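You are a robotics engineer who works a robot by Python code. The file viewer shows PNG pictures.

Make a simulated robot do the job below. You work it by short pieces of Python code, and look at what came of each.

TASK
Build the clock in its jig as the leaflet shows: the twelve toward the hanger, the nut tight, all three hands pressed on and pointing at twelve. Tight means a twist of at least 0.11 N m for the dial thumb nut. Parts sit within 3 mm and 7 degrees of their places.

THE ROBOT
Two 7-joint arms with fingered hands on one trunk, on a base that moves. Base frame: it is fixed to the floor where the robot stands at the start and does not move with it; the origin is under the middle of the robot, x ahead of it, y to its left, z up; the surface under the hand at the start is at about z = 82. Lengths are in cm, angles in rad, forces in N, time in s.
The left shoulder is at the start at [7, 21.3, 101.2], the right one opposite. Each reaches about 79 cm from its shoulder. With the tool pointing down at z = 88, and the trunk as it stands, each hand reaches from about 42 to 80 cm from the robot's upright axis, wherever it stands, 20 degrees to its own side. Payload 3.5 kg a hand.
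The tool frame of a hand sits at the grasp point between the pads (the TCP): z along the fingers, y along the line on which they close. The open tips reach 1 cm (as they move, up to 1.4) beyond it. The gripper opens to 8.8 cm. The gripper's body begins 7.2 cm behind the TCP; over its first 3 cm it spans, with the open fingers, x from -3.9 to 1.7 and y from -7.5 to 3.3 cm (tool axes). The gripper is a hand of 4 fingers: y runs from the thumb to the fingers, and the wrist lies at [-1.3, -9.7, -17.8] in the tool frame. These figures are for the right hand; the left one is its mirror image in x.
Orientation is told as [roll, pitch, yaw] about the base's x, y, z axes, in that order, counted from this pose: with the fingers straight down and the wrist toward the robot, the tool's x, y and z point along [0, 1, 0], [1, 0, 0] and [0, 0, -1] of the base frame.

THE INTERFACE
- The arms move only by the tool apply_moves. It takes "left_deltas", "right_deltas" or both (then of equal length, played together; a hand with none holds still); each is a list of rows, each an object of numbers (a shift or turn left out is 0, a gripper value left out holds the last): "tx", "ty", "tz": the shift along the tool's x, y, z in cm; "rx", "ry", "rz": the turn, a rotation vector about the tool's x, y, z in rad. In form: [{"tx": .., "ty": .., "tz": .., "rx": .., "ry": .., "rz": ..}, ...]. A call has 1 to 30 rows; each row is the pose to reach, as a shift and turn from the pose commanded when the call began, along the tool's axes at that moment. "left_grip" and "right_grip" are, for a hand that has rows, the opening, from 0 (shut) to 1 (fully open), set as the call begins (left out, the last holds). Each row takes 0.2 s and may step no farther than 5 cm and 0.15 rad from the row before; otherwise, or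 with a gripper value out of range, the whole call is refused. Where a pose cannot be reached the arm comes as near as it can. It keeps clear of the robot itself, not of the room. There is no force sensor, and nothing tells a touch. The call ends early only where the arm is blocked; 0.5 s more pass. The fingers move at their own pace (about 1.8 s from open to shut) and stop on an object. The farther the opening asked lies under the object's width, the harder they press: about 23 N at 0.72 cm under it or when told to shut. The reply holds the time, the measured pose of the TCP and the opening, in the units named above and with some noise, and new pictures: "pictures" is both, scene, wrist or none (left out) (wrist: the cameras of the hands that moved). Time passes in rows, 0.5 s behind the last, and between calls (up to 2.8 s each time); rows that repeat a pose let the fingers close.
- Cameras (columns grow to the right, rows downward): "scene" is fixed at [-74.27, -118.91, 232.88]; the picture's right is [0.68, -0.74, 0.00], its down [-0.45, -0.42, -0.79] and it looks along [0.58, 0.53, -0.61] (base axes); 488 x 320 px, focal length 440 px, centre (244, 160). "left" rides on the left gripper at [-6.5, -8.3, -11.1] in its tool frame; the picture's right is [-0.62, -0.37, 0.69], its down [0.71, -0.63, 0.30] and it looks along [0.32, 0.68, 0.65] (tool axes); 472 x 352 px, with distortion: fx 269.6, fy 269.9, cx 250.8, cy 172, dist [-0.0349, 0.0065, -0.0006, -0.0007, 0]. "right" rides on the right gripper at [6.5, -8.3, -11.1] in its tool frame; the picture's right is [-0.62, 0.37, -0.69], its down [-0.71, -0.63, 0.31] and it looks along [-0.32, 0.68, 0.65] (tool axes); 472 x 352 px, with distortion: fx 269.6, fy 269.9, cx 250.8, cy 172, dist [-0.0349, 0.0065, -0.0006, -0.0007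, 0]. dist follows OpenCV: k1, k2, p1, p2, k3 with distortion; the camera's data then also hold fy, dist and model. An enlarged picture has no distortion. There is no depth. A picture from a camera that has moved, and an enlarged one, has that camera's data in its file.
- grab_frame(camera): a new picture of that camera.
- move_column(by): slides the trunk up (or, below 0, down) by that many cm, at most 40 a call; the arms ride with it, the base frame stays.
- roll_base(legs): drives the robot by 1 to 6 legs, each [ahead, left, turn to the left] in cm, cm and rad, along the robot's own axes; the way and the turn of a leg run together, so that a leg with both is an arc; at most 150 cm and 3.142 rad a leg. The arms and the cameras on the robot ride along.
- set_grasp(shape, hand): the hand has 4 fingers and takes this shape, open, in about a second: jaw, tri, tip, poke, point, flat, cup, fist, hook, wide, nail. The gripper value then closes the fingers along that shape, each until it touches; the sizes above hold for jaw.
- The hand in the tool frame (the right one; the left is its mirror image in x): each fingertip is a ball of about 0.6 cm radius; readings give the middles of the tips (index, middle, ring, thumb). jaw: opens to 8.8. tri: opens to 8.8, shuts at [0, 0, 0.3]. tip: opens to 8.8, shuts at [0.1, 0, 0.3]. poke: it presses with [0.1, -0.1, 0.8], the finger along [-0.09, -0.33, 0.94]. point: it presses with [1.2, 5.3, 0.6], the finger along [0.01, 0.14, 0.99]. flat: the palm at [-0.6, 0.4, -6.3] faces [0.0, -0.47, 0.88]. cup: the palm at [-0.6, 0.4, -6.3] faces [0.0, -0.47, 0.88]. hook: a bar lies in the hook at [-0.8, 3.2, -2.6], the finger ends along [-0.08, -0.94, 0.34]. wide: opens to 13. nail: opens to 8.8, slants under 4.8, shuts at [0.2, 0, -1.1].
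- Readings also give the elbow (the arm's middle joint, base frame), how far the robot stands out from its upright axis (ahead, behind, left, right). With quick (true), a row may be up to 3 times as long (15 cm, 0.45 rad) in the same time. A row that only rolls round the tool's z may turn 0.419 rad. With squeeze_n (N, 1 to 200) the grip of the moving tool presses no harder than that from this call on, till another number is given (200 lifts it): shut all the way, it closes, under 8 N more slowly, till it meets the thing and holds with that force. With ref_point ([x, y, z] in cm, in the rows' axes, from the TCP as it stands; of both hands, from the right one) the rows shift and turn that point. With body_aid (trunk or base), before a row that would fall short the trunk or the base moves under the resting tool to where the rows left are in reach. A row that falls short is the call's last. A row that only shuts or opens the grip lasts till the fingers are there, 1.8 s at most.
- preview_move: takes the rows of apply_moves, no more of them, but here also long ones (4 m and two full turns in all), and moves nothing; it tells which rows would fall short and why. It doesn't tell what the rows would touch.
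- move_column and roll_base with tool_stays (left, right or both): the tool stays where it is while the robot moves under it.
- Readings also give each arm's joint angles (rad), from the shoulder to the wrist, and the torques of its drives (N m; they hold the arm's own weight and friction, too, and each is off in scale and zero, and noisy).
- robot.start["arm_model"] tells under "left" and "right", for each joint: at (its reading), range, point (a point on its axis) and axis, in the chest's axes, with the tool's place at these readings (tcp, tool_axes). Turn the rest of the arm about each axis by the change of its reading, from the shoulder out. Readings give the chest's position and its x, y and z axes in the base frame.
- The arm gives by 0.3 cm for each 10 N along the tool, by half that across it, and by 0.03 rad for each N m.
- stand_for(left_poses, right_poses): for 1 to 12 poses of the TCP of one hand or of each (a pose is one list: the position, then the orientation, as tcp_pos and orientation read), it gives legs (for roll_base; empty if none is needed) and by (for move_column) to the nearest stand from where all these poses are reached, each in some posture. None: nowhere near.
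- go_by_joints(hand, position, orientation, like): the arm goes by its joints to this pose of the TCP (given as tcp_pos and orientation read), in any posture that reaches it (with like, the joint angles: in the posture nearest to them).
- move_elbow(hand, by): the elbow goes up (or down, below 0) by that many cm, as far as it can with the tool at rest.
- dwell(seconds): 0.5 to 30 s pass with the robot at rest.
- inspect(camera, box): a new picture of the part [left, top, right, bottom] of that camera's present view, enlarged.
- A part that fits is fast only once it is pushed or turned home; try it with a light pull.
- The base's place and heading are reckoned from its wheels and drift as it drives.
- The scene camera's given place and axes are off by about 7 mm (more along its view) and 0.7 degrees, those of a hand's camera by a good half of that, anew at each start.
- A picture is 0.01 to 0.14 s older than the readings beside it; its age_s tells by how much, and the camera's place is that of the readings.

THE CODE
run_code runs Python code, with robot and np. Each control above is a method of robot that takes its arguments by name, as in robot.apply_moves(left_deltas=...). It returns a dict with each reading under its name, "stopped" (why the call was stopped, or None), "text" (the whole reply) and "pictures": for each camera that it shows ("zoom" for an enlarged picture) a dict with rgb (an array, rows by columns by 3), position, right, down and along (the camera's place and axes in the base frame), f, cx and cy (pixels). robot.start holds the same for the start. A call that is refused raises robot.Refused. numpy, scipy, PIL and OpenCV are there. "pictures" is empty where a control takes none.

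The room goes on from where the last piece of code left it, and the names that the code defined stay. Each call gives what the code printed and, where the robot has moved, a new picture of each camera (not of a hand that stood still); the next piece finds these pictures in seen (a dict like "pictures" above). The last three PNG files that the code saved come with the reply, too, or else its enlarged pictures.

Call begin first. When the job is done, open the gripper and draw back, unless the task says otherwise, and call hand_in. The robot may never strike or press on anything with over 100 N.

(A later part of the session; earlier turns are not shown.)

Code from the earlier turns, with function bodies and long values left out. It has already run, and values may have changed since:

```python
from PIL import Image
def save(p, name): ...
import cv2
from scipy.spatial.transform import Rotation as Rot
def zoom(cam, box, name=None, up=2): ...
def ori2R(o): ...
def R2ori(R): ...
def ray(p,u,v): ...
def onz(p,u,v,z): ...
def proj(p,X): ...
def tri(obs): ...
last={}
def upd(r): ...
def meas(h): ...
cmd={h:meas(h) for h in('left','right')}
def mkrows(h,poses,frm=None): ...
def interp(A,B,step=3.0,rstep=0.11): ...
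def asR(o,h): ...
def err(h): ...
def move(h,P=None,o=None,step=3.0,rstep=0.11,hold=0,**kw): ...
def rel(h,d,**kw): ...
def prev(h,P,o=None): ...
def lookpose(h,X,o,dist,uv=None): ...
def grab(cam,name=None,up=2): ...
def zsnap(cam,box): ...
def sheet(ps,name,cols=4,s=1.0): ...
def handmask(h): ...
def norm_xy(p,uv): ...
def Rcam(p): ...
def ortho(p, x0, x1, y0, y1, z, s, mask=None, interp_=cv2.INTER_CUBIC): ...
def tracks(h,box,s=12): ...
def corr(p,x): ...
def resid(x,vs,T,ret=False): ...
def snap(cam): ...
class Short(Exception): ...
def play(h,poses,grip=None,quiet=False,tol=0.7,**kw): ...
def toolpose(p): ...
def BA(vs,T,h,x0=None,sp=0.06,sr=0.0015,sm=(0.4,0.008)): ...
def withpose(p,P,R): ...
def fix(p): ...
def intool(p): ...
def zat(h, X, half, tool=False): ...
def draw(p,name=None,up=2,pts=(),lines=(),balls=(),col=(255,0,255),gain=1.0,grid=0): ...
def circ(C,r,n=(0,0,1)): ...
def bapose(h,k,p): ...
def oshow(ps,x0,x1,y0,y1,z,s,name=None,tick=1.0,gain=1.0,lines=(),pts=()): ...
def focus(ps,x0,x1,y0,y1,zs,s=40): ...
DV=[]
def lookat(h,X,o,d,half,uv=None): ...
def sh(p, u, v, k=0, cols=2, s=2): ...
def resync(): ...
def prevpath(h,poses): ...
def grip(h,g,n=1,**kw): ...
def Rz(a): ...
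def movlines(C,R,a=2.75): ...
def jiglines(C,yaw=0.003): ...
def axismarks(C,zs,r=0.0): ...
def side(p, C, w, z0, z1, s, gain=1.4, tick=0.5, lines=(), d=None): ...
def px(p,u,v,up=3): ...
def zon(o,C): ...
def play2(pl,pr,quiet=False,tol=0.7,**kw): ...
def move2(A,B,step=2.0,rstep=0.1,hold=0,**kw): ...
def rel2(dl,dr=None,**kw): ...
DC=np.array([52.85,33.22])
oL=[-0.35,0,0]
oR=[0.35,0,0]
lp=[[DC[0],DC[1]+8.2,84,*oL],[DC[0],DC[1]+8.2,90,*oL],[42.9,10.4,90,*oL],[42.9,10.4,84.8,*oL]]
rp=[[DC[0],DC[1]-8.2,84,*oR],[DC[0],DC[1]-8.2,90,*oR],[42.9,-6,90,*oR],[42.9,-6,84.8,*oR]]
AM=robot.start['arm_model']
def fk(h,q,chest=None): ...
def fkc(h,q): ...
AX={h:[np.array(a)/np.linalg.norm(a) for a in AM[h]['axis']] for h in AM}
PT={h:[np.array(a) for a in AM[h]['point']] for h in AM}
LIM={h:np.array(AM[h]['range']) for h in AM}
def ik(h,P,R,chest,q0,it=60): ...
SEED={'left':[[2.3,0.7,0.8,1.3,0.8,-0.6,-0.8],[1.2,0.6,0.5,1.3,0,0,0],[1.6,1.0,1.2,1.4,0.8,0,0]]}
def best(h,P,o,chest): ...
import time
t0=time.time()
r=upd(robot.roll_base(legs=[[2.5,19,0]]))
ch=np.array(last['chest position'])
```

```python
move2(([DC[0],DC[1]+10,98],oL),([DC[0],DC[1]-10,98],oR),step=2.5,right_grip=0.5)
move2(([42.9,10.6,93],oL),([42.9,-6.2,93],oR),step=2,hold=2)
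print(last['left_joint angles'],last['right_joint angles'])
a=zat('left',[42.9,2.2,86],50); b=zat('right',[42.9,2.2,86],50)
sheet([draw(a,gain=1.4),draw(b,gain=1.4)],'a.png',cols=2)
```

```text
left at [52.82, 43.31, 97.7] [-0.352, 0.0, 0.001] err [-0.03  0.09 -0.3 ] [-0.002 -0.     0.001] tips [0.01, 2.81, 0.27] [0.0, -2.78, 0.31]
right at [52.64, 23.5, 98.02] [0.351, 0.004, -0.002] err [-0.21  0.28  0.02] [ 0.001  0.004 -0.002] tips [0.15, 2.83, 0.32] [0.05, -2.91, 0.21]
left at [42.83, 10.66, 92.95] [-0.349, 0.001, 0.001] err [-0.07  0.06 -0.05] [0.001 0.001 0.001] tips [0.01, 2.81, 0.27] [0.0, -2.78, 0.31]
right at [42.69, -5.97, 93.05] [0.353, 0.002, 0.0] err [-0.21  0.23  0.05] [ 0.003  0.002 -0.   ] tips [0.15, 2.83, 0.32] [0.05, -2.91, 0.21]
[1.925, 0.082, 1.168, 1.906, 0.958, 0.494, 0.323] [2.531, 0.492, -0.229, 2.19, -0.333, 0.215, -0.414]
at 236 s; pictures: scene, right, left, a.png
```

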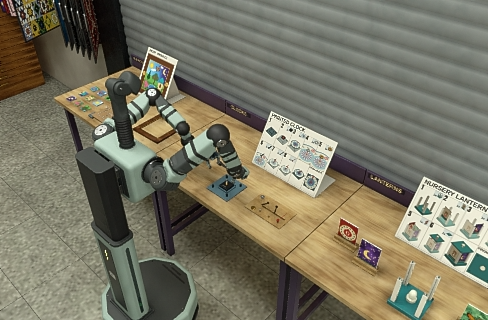

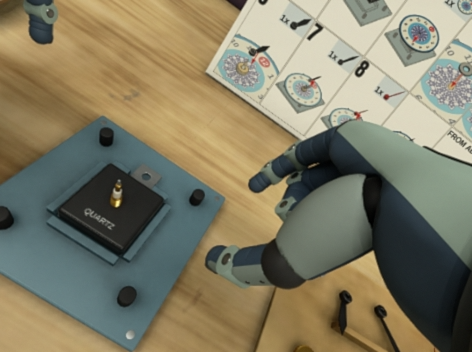

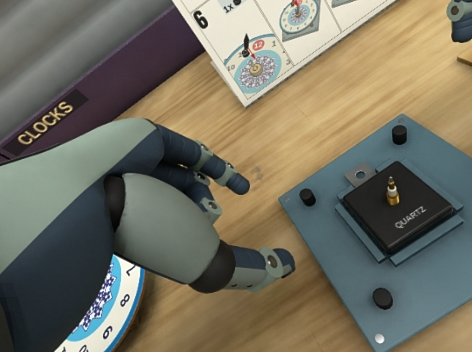

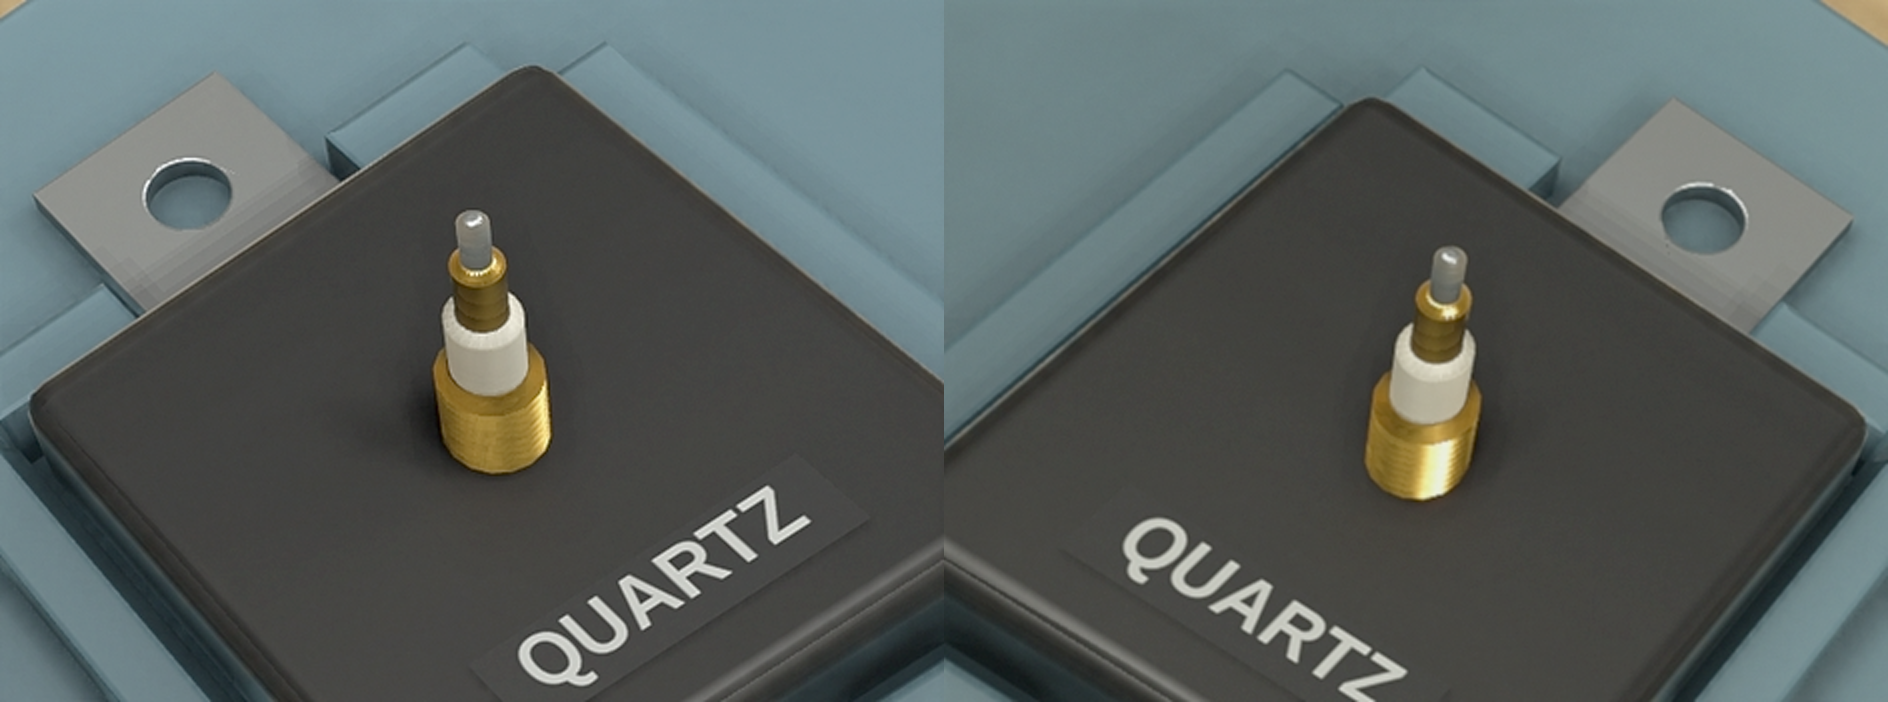

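```python
print(tri([sh(a,472,222,0),sh(b,1450,258,1)]), onz(*sh(a,472,222,0),87.83), onz(*sh(b,1450,258,1),87.83))
print(tri([sh(a,34,195,0),sh(b,1674,98,1)]),tri([sh(a,216,71,0),sh(b,1853,219,1)]))
move2(([DC[0],DC[1]+9.6,93],oL),([DC[0],DC[1]-9.6,93],oR),step=2)
move2(([DC[0],DC[1]+9.6,87.5],oL),([DC[0],DC[1]-9.6,87.5],oR),step=1,hold=2)
a=zat('left',[*DC,84.15],50); b=zat('right',[*DC,84.15],50)
sheet([draw(a),draw(b)],'a.png',cols=2)
```

```text
(array([42.891,  2.066, 87.736]), [0.01, 0.01]) [42.833  2.101 87.83 ] [42.856  2.038 87.83 ]
(array([48.067,  3.159, 83.021]), [0.009, 0.009]) (array([48.07 ,  0.973, 83.021]), [0.016, 0.016])
left at [52.59, 42.82, 93.0] [-0.35, 0.0, 0.002] err [-0.26  0.    0.  ] [ 0.    -0.     0.002] tips [0.01, 2.81, 0.27] [0.0, -2.78, 0.31]
right at [52.65, 23.79, 93.02] [0.351, 0.002, 0.0] err [-0.2   0.17  0.02] [ 0.001  0.002 -0.   ] tips [0.15, 2.83, 0.32] [0.05, -2.91, 0.21]
left at [52.69, 42.83, 87.43] [-0.35, 0.0, 0.0] err [-0.16  0.01 -0.07] [0. 0. 0.] tips [0.01, 2.81, 0.27] [0.0, -2.78, 0.31]
right at [52.67, 23.75, 87.3] [0.351, 0.002, 0.0] err [-0.18  0.13 -0.2 ] [ 0.001  0.002 -0.   ] tips [0.15, 2.83, 0.32] [0.05, -2.91, 0.21]
at 242 s; pictures: scene, right, left, a.png
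```

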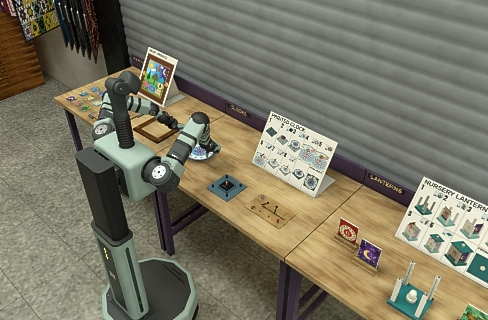

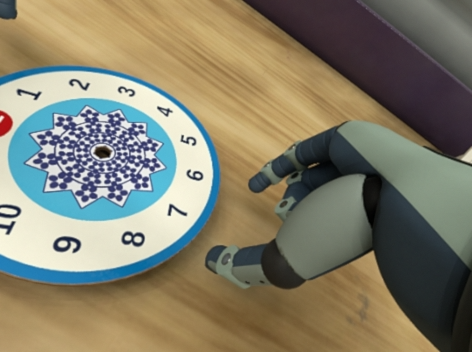

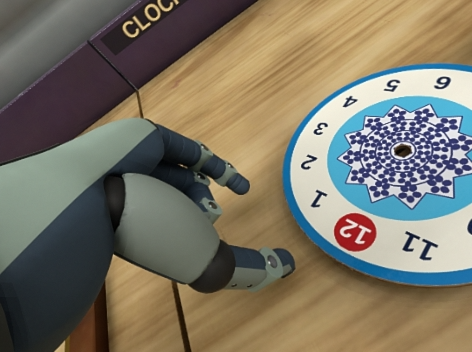

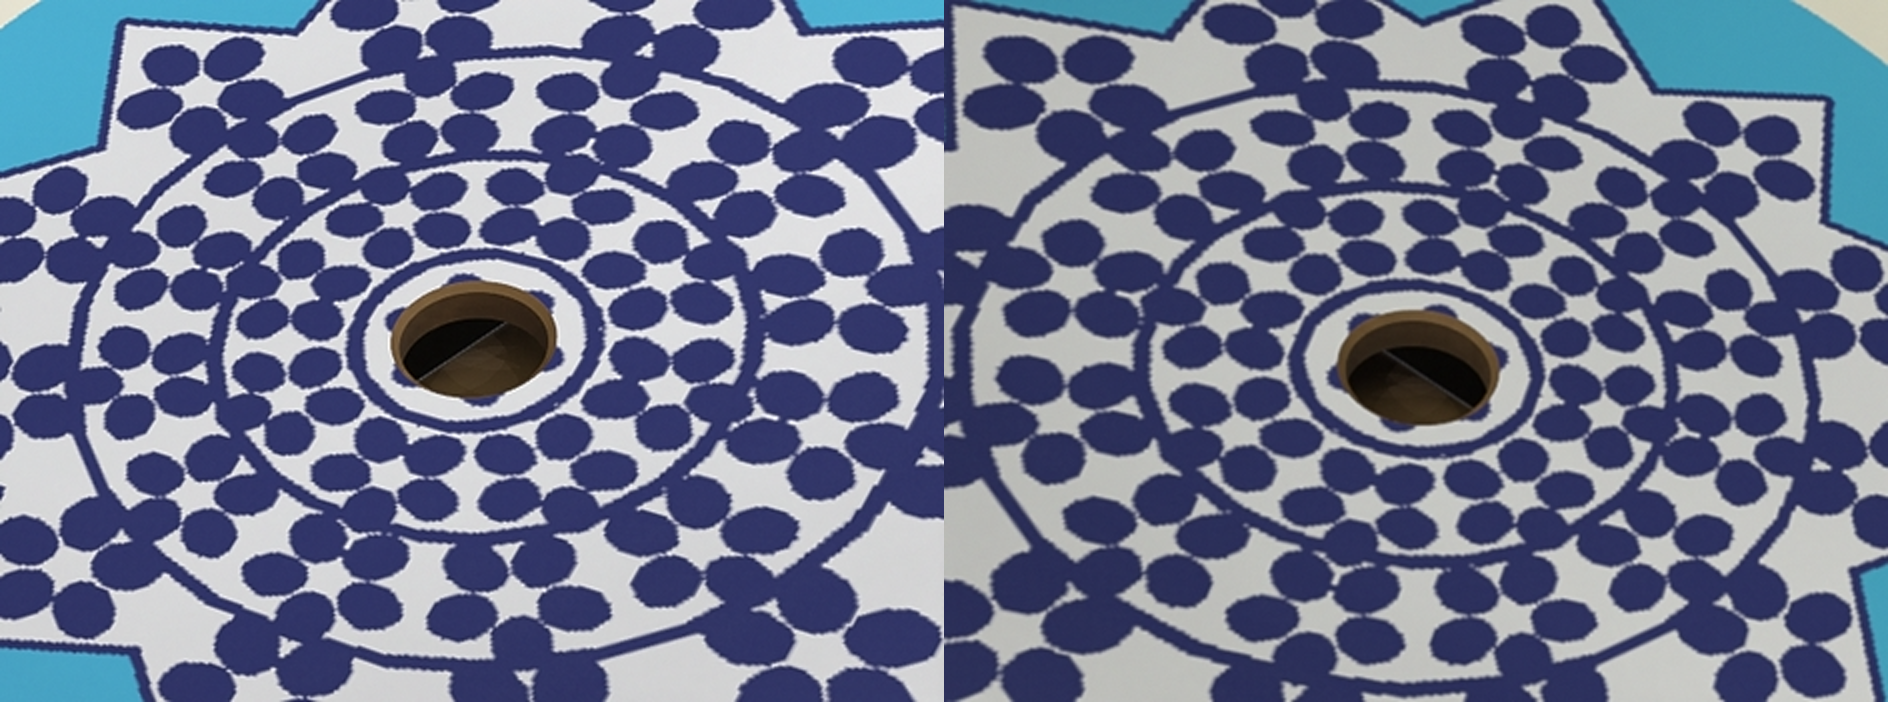

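```python
SHAFT=np.array([42.87,2.07])
C,e=tri([sh(a,474,339,0),sh(b,1419,366,1)]); print(C,e); DC=C[:2]
EL=np.array([-0.15,0.03,-0.06]); ER=np.array([-0.19,0.17,-0.03])   # true minus commanded
zt=C[2]-0.25-0.08+0.28
move2((np.array([DC[0],DC[1]+9.0,zt])-EL,oL),(np.array([DC[0],DC[1]-9.0,zt])-ER,oR),step=0.6,hold=2)
def tipsw(h,p=None):
    P,R=p['tool'] if p is not None else meas(h); return P+np.array(last[h+'_fingertips'])@R.T
a=zat('left',[DC[0],DC[1]+8,84],90); b=zat('right',[DC[0],DC[1]-8,84],90)
Ls=[circ([*DC,C[2]],8),circ([*DC,C[2]-0.5],8)]
sheet([draw(a,lines=Ls,balls=[(t,0.6) for t in tipsw('left',a)[[0,3]]]),draw(b,lines=Ls,balls=[(t,0.6) for t in tipsw('right',b)[[0,3]]])],'a.png',cols=2)
print(tipsw('left',a)[[0,3]]-C,tipsw('right',b)[[0,3]]-C)
```

```text
[52.786 33.11  84.204] [0.007, 0.007]
left at [52.78, 42.08, 84.01] [-0.35, 0.002, 0.0] err [-0.156 -0.    -0.204] [0.    0.002 0.   ] tips [0.01, 2.81, 0.27] [0.0, -2.78, 0.31]
right at [52.84, 24.23, 84.21] [0.351, 0.002, 0.0] err [-0.136  0.29   0.026] [ 0.001  0.002 -0.   ] tips [0.15, 2.83, 0.32] [0.05, -2.91, 0.21]
[[ 2.813  8.911 -0.461]
 [-2.777  8.886 -0.488]] [[ 2.898 -8.622 -0.194]
 [-2.842 -8.755 -0.114]]
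at 244 s; pictures: scene, right, left, a.png
```

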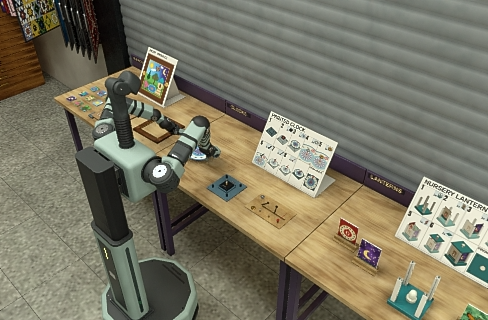

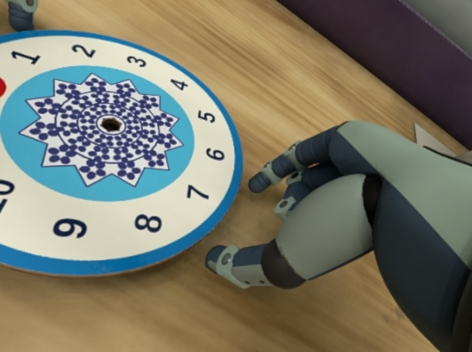

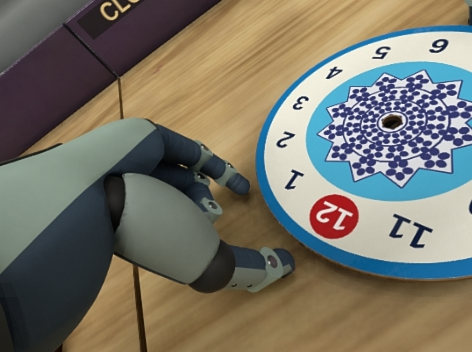

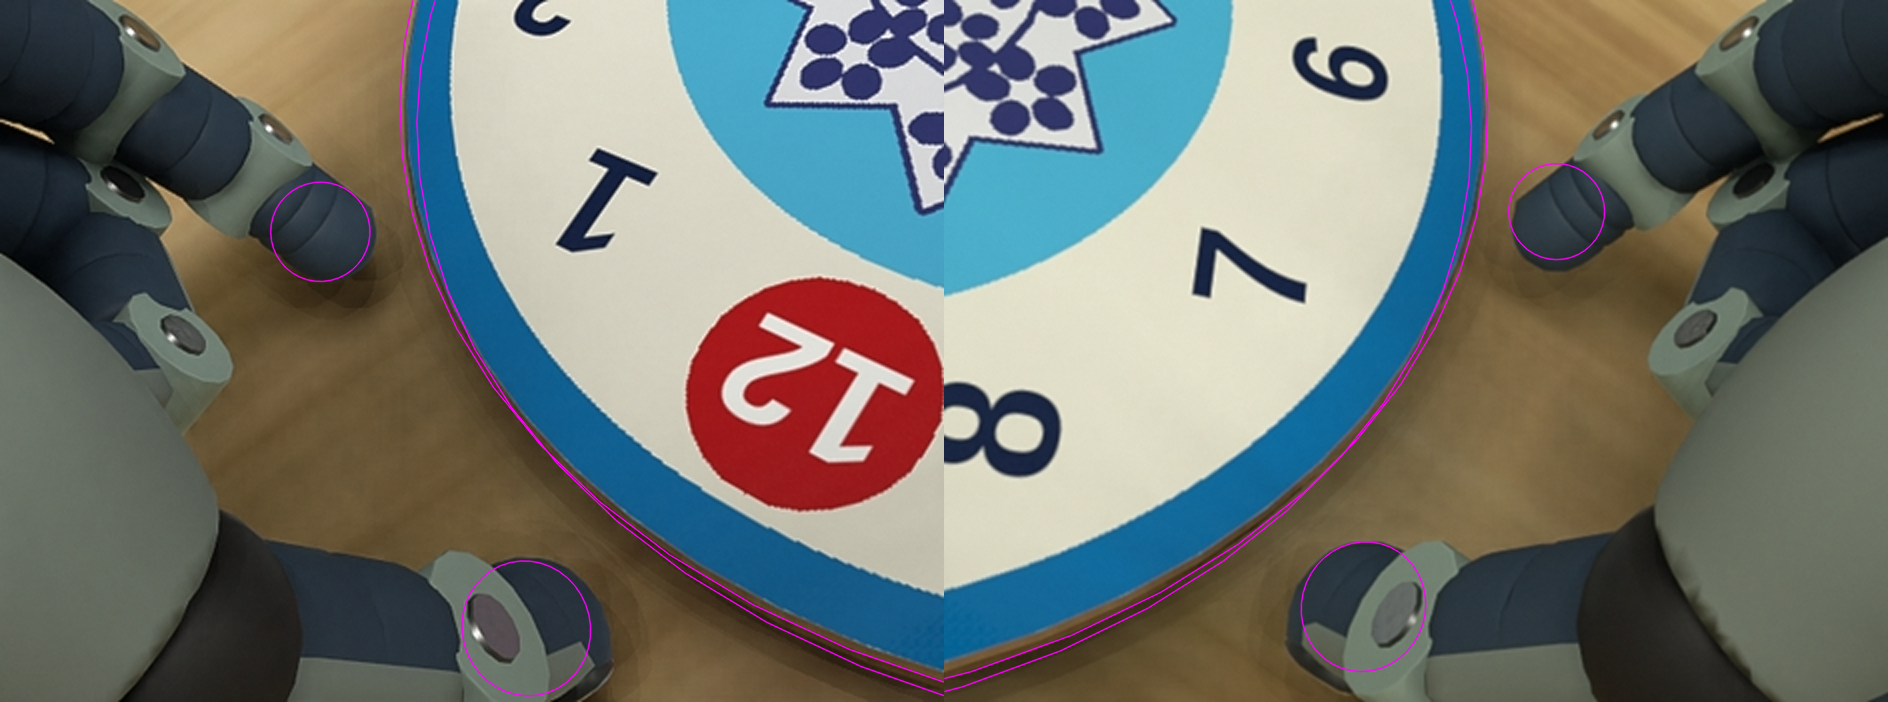

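```python
def tq(): print('  torques',last['left_joint torques'],last['right_joint torques'])
rel2(np.array([0,-0.7,0.05]),np.array([0,0.55,-0.1]),step=0.25,hold=2); tq()
ims=[]
for k in range(3):
    rel2(np.array([0,-0.12,0]),np.array([0,0.12,0]),hold=2); tq()
a=zat('left',[DC[0],DC[1]+8,84],90); b=zat('right',[DC[0],DC[1]-8,84],90)
sheet([draw(a,lines=Ls,balls=[(t,0.6) for t in tipsw('left',a)[[0,3]]]),draw(b,lines=Ls,balls=[(t,0.6) for t in tipsw('right',b)[[0,3]]])],'a.png',cols=2)
print(tipsw('left',a)[[0,3]]-C,tipsw('right',b)[[0,3]]-C)
```

```text
left at [52.7, 41.43, 84.23] [-0.35, 0.0, 0.002] err [-0.236  0.05  -0.034] [ 0.    -0.     0.002] tips [0.01, 2.81, 0.27] [0.0, -2.78, 0.31]
right at [52.85, 24.65, 84.18] [0.351, 0.002, 0.0] err [-0.126  0.16   0.096] [ 0.001  0.002 -0.   ] tips [0.15, 2.83, 0.32] [0.05, -2.91, 0.21]
  torques [8.59, -0.84, 5.56, -0.91, -0.93, 0.11, 0.22] [11.14, 2.09, 2.47, -3.81, -0.3, 0.54, 0.01]
left at [52.9, 41.39, 84.08] [-0.35, 0.0, 0.002] err [-0.036  0.13  -0.184] [ 0.    -0.     0.002] tips [0.01, 2.81, 0.27] [0.0, -2.78, 0.31]
right at [52.88, 24.7, 84.13] [0.351, 0.002, 0.0] err [-0.096  0.09   0.046] [ 0.001  0.002 -0.   ] tips [0.15, 2.83, 0.32] [0.05, -2.91, 0.21]
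  torques [8.85, -0.48, 5.22, -0.25, -1.02, 0.24, 0.08] [10.81, 1.92, 2.65, -4.18, -0.24, 0.41, 0.02]
left at [52.72, 41.28, 84.23] [-0.35, 0.0, 0.002] err [-0.216  0.14  -0.034] [ 0.    -0.     0.002] tips [0.01, 2.81, 0.27] [0.0, -2.78, 0.31]
right at [52.72, 24.95, 84.17] [0.351, 0.002, 0.0] err [-0.256  0.22   0.086] [ 0.001  0.002 -0.   ] tips [0.15, 2.83, 0.32] [0.05, -2.91, 0.21]
  torques [8.77, -0.34, 5.04, -0.29, -0.97, 0.16, 0.08] [11.39, 2.49, 2.78, -3.81, -0.38, 0.55, 0.01]
left at [52.75, 41.14, 84.08] [-0.35, 0.0, 0.002] err [-0.186  0.12  -0.184] [ 0.    -0.     0.002] tips [0.01, 2.81, 0.27] [0.0, -2.78, 0.31]
right at [52.86, 25.05, 84.05] [0.351, 0.002, 0.0] err [-0.116  0.2   -0.034] [ 0.001  0.002 -0.   ] tips [0.04, 2.74, 0.25] [-0.1, -2.91, 0.2]
  torques [8.66, -1.27, 5.89, 0.44, -1.22, -0.21, 0.15] [11.14, 1.84, 3.3, -3.9, -0.66, 0.55, 0.06]
[[ 2.828  7.977 -0.408]
 [-2.762  7.938 -0.441]] [[ 2.808 -7.964 -0.379]
 [-2.842 -8.113 -0.369]]
at 247 s; pictures: scene, right, left, a.png
```

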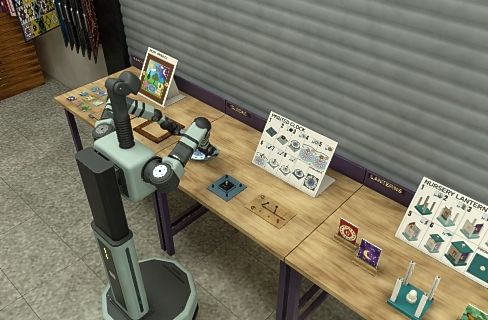

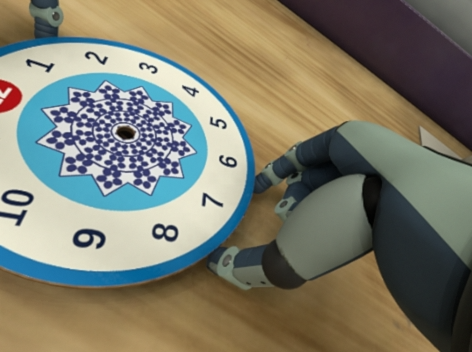

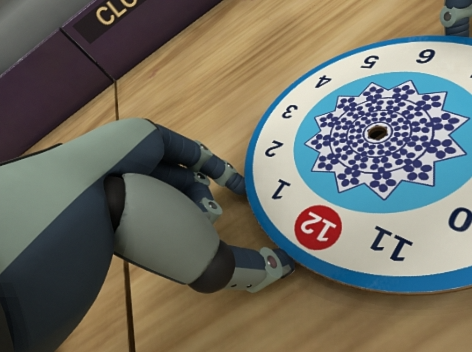

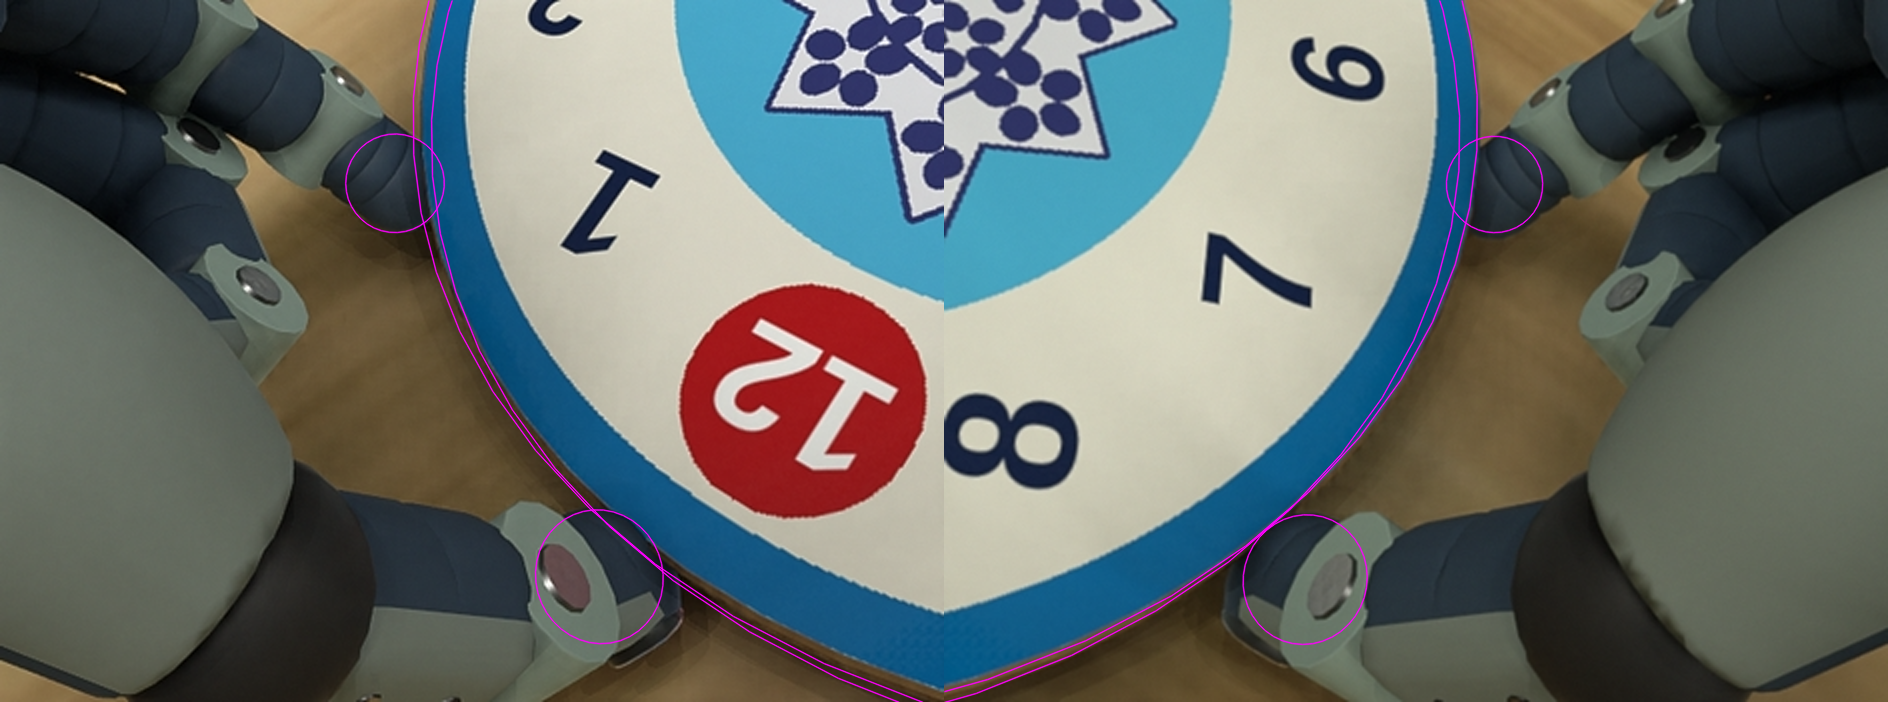

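```python
def jac(h):
    P,R,pts,axs=fk(h,last[h+'_joint angles']); return np.vstack([np.cross(axs,P-pts).T/100,axs.T])
SIG=np.array([0.3,0.3,0.2,0.25,0.08,0.08,0.05])
def force(h,t0,t1=None):
    d=np.array(last[h+'_joint torques'] if t1 is None else t1)-np.array(t0); A=jac(h)[:3].T/SIG[:,None]
    return np.linalg.lstsq(A,d/SIG,rcond=None)[0]
t0L=np.mean([[8.59,-0.84,5.56,-0.91,-0.93,0.11,0.22],[8.85,-0.48,5.22,-0.25,-1.02,0.24,0.08]],0); t0R=np.mean([[11.14,2.09,2.47,-3.81,-0.3,0.54,0.01],[10.81,1.92,2.65,-4.18,-0.24,0.41,0.02]],0)
print(force('left',t0L),force('right',t0R))
for k in range(2):
    rel2(np.array([0,-0.09,0]),np.array([0,0.09,0]),hold=2); print('   F',force('left',t0L),force('right',t0R))
d0=[zat('left',[*DC,84.2],90),zat('right',[*DC,84.2],90)]
rel2(np.array([0,0,1.0]),step=0.25,hold=2); print('   F',force('left',t0L),force('right',t0R))
d1=[zat('left',[*DC,85.2],90),zat('right',[*DC,85.2],90)]
sheet([draw(p,lines=[circ([*DC,z],0.45),circ([*DC,z],4.7)]) for p,z in zip(d0+d1,(84.2,84.2,85.2,85.2))],'a.png',cols=2)
```

```text
[-1.166 -1.684  0.836] [-0.511  1.106  0.854]
left at [52.85, 41.08, 84.21] [-0.35, 0.002, 0.002] err [-0.086  0.15  -0.054] [-0.     0.002  0.002] tips [0.01, 2.81, 0.27] [0.1, -2.9, 0.24]
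right at [52.93, 25.17, 84.18] [0.351, 0.002, 0.0] err [-0.046  0.23   0.096] [ 0.001  0.002 -0.   ] tips [0.11, 1.86, 0.23] [-0.04, -2.0, 0.09]
   F [-2.698 -0.674  2.871] [-0.843  1.513  1.917]
left at [52.89, 40.93, 84.19] [-0.35, 0.0, 0.0] err [-0.046  0.09  -0.074] [0. 0. 0.] tips [-0.05, 2.67, 0.28] [0.09, -2.82, 0.31]
right at [52.92, 25.19, 84.2] [0.351, 0.002, 0.0] err [-0.056  0.16   0.116] [ 0.001  0.002 -0.   ] tips [-0.07, 2.65, 0.35] [-0.14, -2.68, 0.2]
   F [-0.75  -1.112  0.953] [0.11  1.489 0.475]
left at [52.77, 40.84, 85.23] [-0.35, 0.0, 0.0] err [-0.166 -0.    -0.034] [0. 0. 0.] tips [-0.04, 2.87, 0.31] [-0.04, -2.89, 0.31]
right at [52.93, 25.17, 84.88] [0.351, 0.002, 0.0] err [-0.046  0.14  -0.204] [ 0.001  0.002 -0.   ] tips [-0.07, 2.65, 0.35] [-0.11, -2.86, 0.2]
   F [-0.786 -0.592  2.035] [-0.024  1.434  0.414]
at 250 s; pictures: scene, right, left, a.png
```

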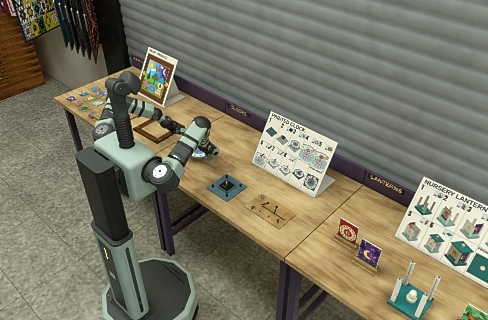

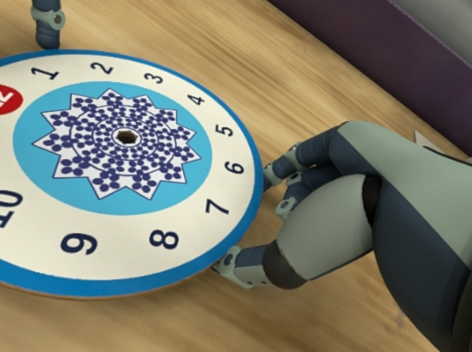

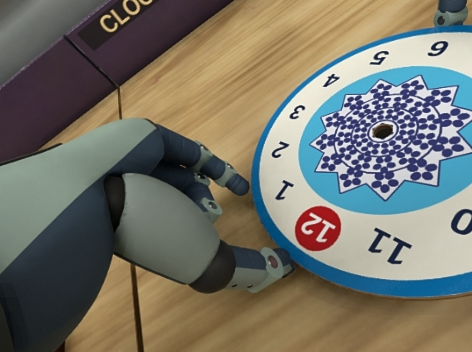

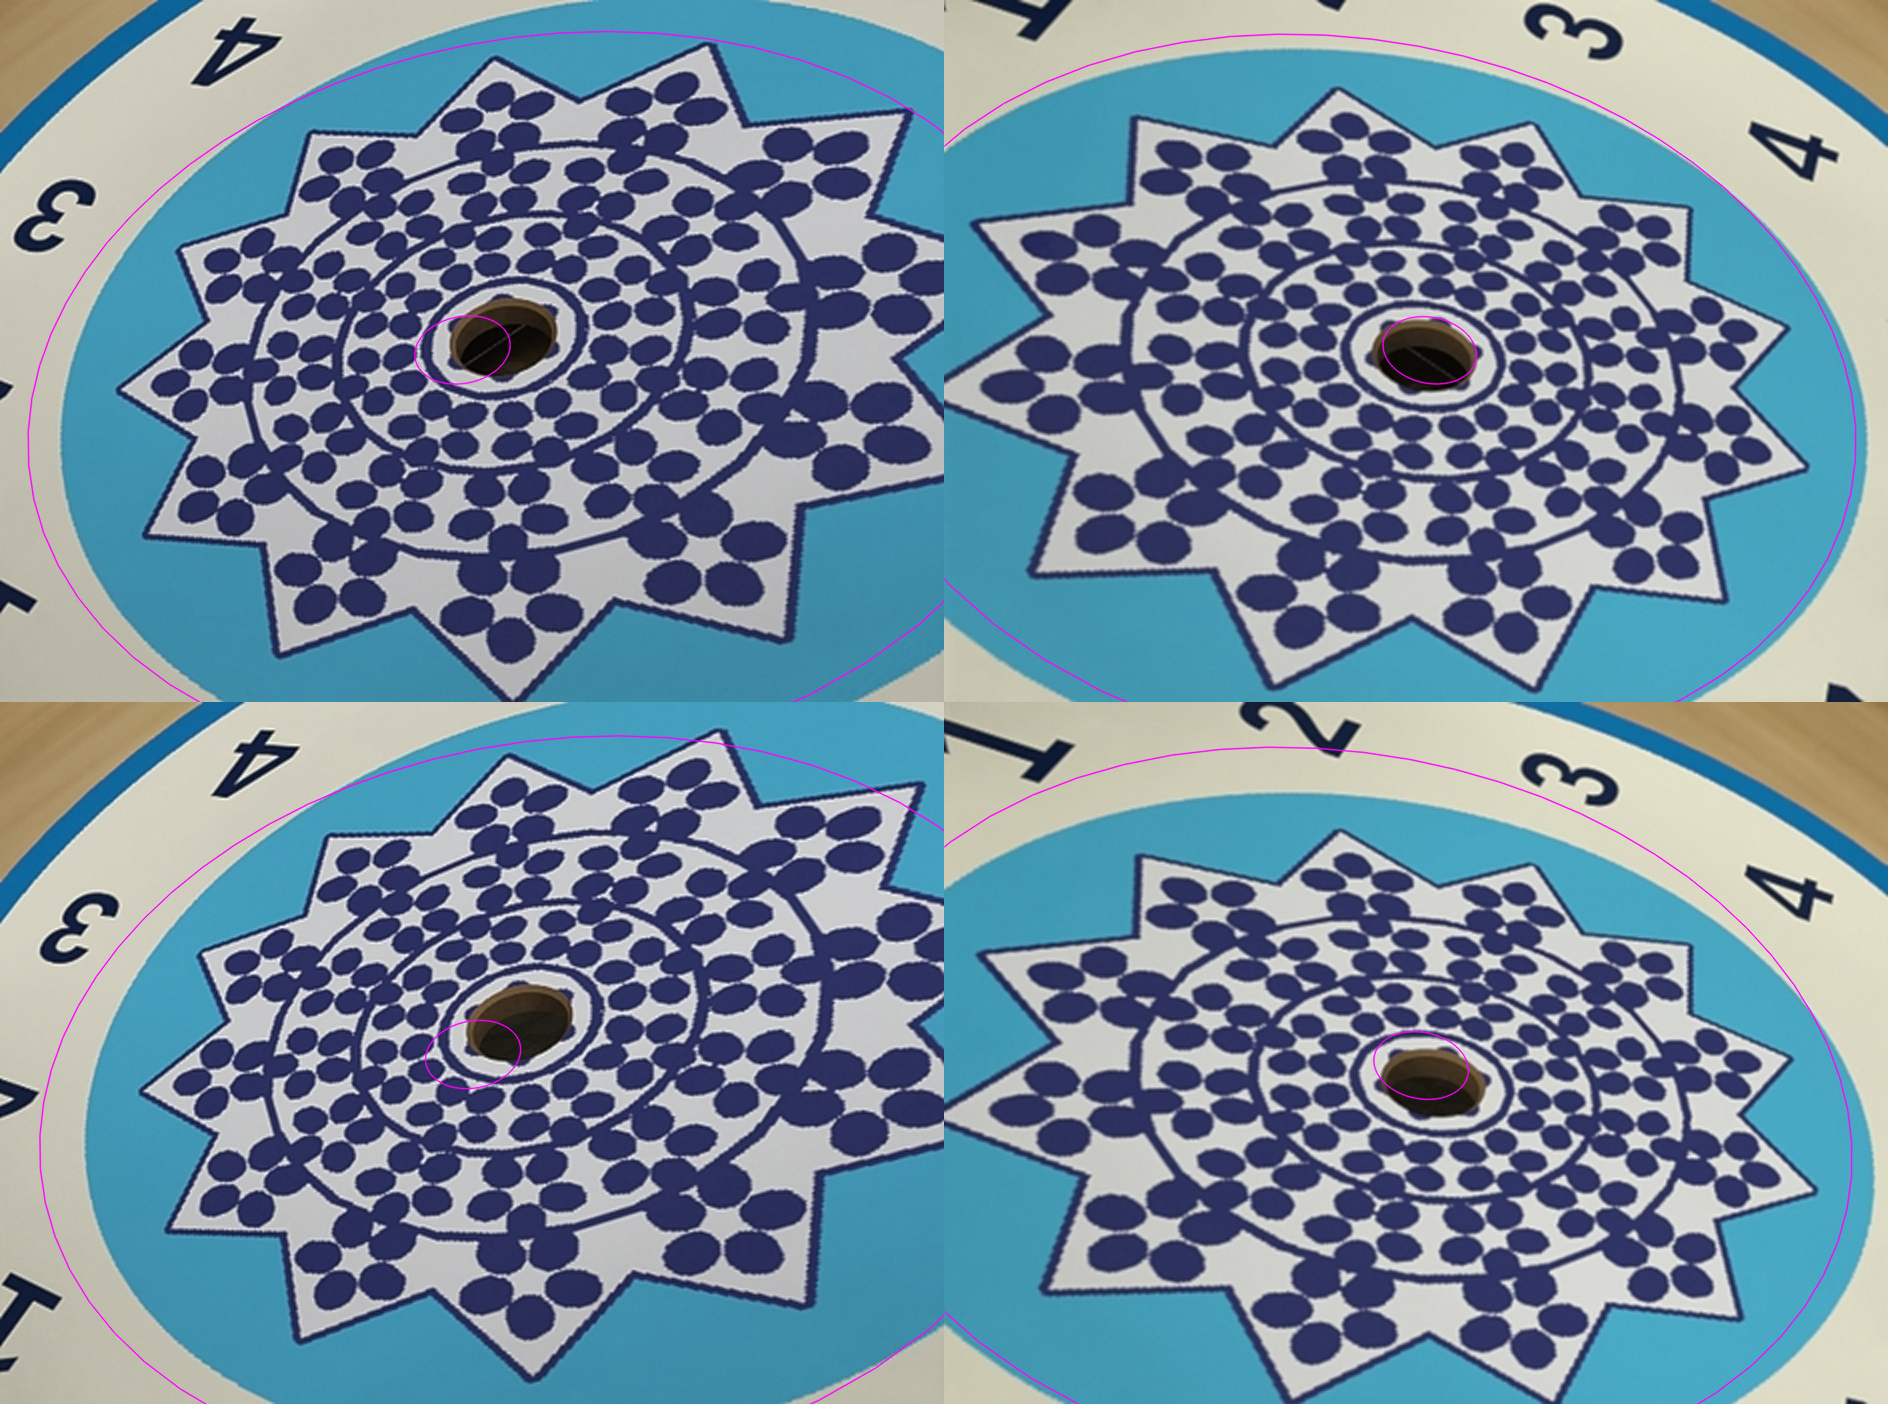

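```python
a=zat('left',[DC[0],DC[1]+8,85],90); b=zat('right',[DC[0],DC[1]-8,85],90)
sheet([draw(a,gain=1.4),draw(b,gain=1.4)],'a.png',cols=2)
rel2(np.array([0,0,-1.0]),step=0.25,hold=1)
rel2(np.array([0,1.0,0]),np.array([0,-1.0,0]),step=0.2,hold=2)
# dial template (dial frame: +x toward the twelve)
def planepic(p,C,R,half=8.3,s=30):
    n=int(2*half*s); vv,uu=np.mgrid[0:n,0:n]; L=np.stack([half-vv/s,half-uu/s,0*uu],-1).reshape(-1,3); X=np.array(C)+L@R.T
    uv=proj(p,X).reshape(n,n,2).astype(np.float32)
    im=cv2.remap(np.asarray(p['rgb']).astype(np.uint8),uv[...,0],uv[...,1],cv2.INTER_CUBIC)
    m=(uv[...,0]>1)&(uv[...,1]>1)&(uv[...,0]<p['rgb'].shape[1]-2)&(uv[...,1]<p['rgb'].shape[0]-2)
    return im,m
p=DV[2]; c=onz(*sh(p,531,1025,2),84.17); t=onz(*sh(p,602,1291,2),84.17); ang=np.arctan2(*(t-c)[[1,0]]); print(c,np.degrees(ang))
TPL,TM=planepic(p,c,Rz(ang),s=30); im=cv2.resize(TPL,None,fx=2,fy=2)
for r_ in (0.45,4.7,7.4,8): cv2.circle(im,(498,498),int(r_*60),(255,0,255),1)
cv2.line(im,(498,0),(498,996),(255,0,255),1); cv2.line(im,(0,498),(996,498),(255,0,255),1)
Image.fromarray(im).save('b.png')
```

```text
left at [52.91, 40.92, 84.14] [-0.35, 0.0, 0.0] err [-0.026  0.08  -0.124] [0. 0. 0.] tips [-0.04, 2.87, 0.31] [0.02, -2.85, 0.27]
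right at [53.0, 25.13, 83.98] [0.351, 0.002, 0.0] err [ 0.024  0.1   -0.104] [ 0.001  0.002 -0.   ] tips [-0.07, 2.65, 0.35] [-0.11, -2.86, 0.2]
left at [52.74, 42.02, 84.22] [-0.35, 0.0, 0.0] err [-0.196  0.18  -0.044] [0. 0. 0.] tips [-0.04, 2.87, 0.31] [-0.1, -2.86, 0.33]
right at [52.97, 24.24, 84.0] [0.351, 0.002, 0.0] err [-0.006  0.21  -0.084] [ 0.001  0.002 -0.   ] tips [0.02, 2.78, 0.34] [0.02, -2.8, 0.14]
[52.611 33.155 84.17 ] 115.2089171979421
at 253 s; pictures: scene, right, left, a.png, b.png
```

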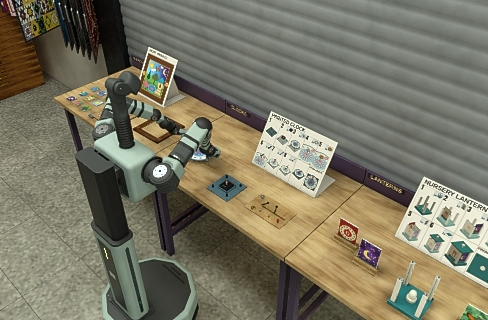

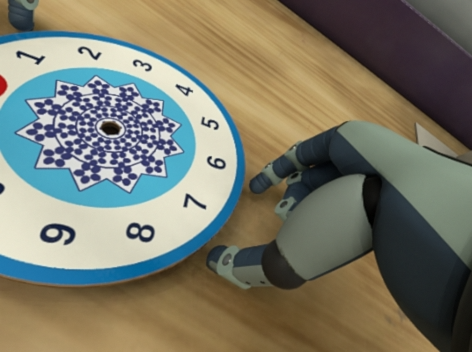

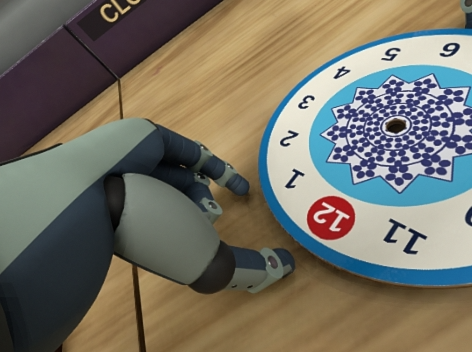

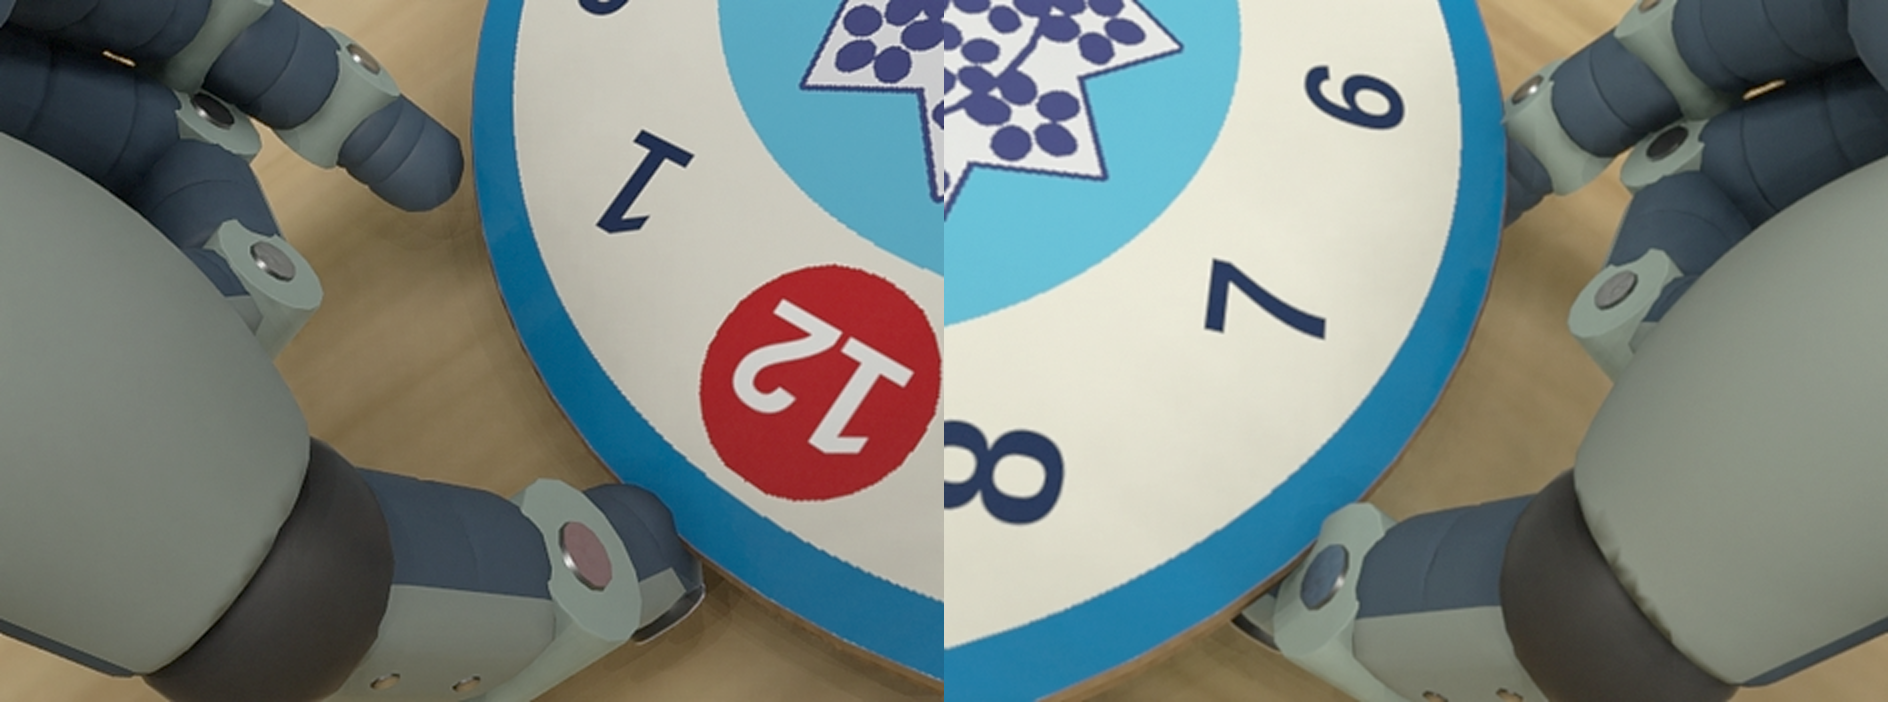

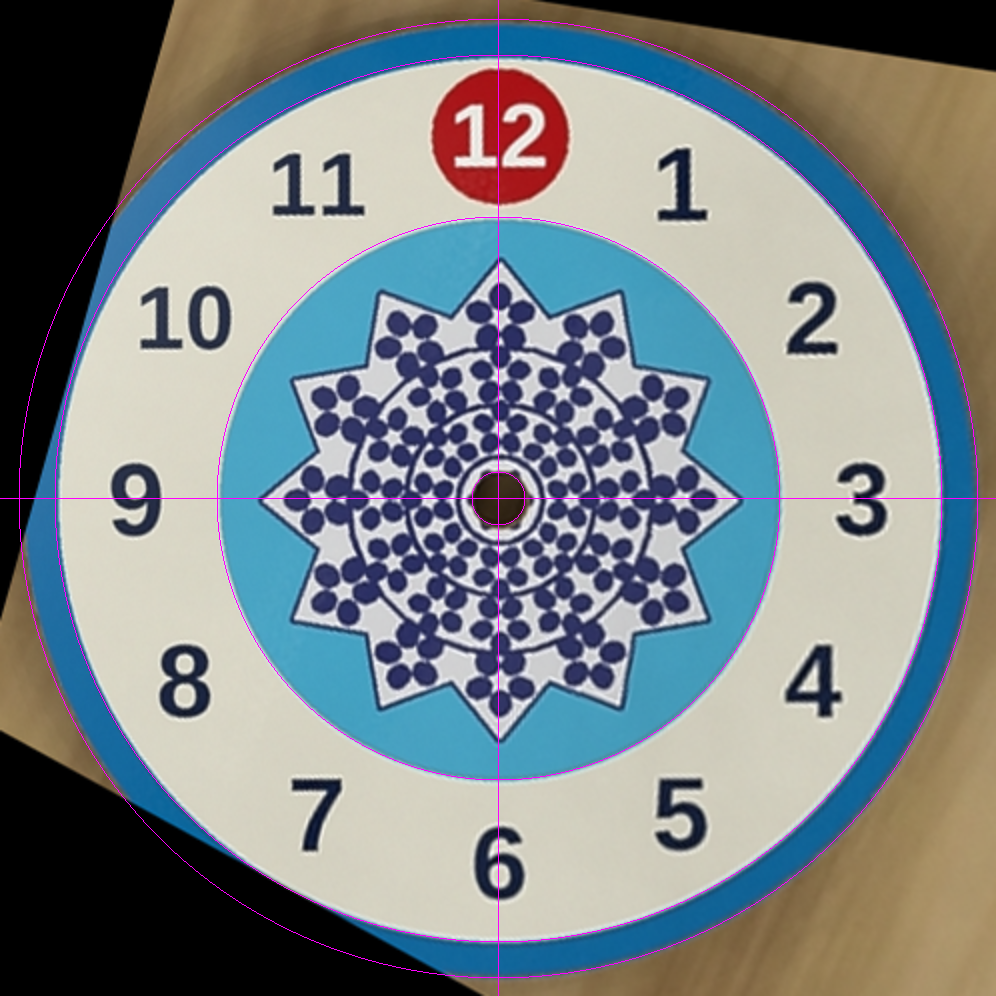

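```python
from scipy.ndimage import map_coordinates, gaussian_filter
TPL,TM=planepic(DV[2],c+Rz(ang)@np.array([-0.025,-0.03,0]),Rz(ang),s=30)
def bp(g,s1,s2): return gaussian_filter(g,s1)-gaussian_filter(g,s2)
def gray(im): return cv2.cvtColor(np.asarray(im).astype(np.uint8),cv2.COLOR_RGB2GRAY).astype(np.float32)
_n=TPL.shape[0]; _v,_u=np.mgrid[0:_n,0:_n]; _r=np.hypot(_v/30-8.3,_u/30-8.3)
def dialfit(ps,C,R,rmin=0.7,planar=False,verbose=True):
    # photometric fit of the dial's face to one or more pictures
    if isinstance(ps,dict): ps=[ps]
    C=np.array(C,float); R=np.array(R)
    for sg in (10,5,2.5,1.5,1.2):
      for it in range(3):
        obs=[]
        for p in ps:
            im,m=planepic(p,C,R); 
            if p.get('dist') is not None: 
                m2=planepic(dict(p,rgb=np.repeat(handmask(p['hand'])[...,None],3,2)),C,R)[0][...,0]>128; m=m&m2
            if 'mask' in p: m=m&(planepic(dict(p,rgb=np.repeat(p['mask'][...,None],3,2)),C,R)[0][...,0]>128)
            m=m&TM&(_r<7.6)&(_r>rmin); mf=m.astype(np.float32)
            def nb(g): 
                g=gaussian_filter(g*mf,sg)/np.maximum(gaussian_filter(mf,sg),1e-3); g=g-g[m].mean(); return g/g[m].std()
            A=nb(gray(TPL)); B=nb(gray(im)); gy,gx=np.gradient(0.5*(A+B))
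            k=cv2.erode(m.astype(np.uint8),np.ones((5,5),np.uint8))>0; k[1::2]=False; k[:,1::2]=False
            L=np.stack([8.3-_v[k]/30,8.3-_u[k]/30,0*_u[k]],1); o=R.T@(p['position']-C); d=L-o
            # motion of the template point dX (dial frame) shows as in-plane shift dX_xy - d_xy/d_z*dX_z
            G=np.stack([-gy[k]*30,-gx[k]*30],1); G3=np.c_[G,-(G*d[:,:2]).sum(1)/d[:,2]]
            J=np.c_[G3,np.cross(L,G3)]; e=(A-B)[k]; w=1/(1+(e/0.6)**2)
            obs.append((J*w[:,None]**.5,e*w**.5,np.corrcoef(A[k],B[k])[0,1]))
        J=np.vstack([o[0] for o in obs]); e=np.concatenate([o[1] for o in obs])
        idx=[0,1,5] if (planar or sg>=10) else list(range(6)); x=np.zeros(6); x[idx]=np.linalg.lstsq(J[:,idx],e,rcond=None)[0]
        C=C+R@x[:3]; R=R@Rot.from_rotvec(x[3:]).as_matrix()
    eu=Rot.from_matrix(R).as_euler('xyz')
    if verbose: print('dial',C,'rpy deg',np.degrees(eu).round(2),'corr',[round(o[2],3) for o in obs])
    return C,R
DZ=84.2
a=zat('left',[*DC,DZ],130); b=zat('right',[*DC,DZ],130)
for p in(a,b): dialfit(p,[*DC,DZ],Rz(np.radians(115)))
Cd,Rd=dialfit([a,b],[*DC,DZ],Rz(np.radians(115)))
for p in d1: dialfit(p,[*DC,DZ+1],Rz(np.radians(115)))
oL=[-0.7,0,0]; oR=[0.7,0,0]
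prevpath('right',[([DC[0],DC[1]-10,88],oR),([DC[0],DC[1]-7.6,83],oR),([DC[0],DC[1]-7.6,89],oR),([42.9,-5.5,89],oR),([42.9,-5.5,83.7],oR)])
prevpath('left',[([DC[0],DC[1]+10,88],oL),([DC[0],DC[1]+7.6,83],oL),([DC[0],DC[1]+7.6,89],oL),([42.9,9.7,89],oL),([42.9,9.7,83.7],oL)])
```

```text
dial [52.576 32.974 84.212] rpy deg [ -0.12   0.2  111.71] corr [np.float64(0.988)]
dial [52.592 32.894 84.156] rpy deg [  0.    -0.1  111.53] corr [np.float64(0.989)]
dial [52.624 32.921 84.123] rpy deg [ -0.27   0.33 111.53] corr [np.float64(0.96), np.float64(0.968)]
dial [52.548 32.72  85.556] rpy deg [  5.24   2.92 112.3 ] corr [np.float64(0.988)]
dial [52.526 32.778 85.443] rpy deg [  5.37   2.56 112.1 ] corr [np.float64(0.988)]
every row is in reach
left hand would fall short: row 4, 5 (row 4: the arm would meet the other arm; short by 8.0 cm and 0.0 rad; another posture of the arm reaches the last pose; with body_aid the robot looks for a place from which the rows are in reach)
at 253 s; pictures: scene, 352_zoom.png, 353_zoom.png
```

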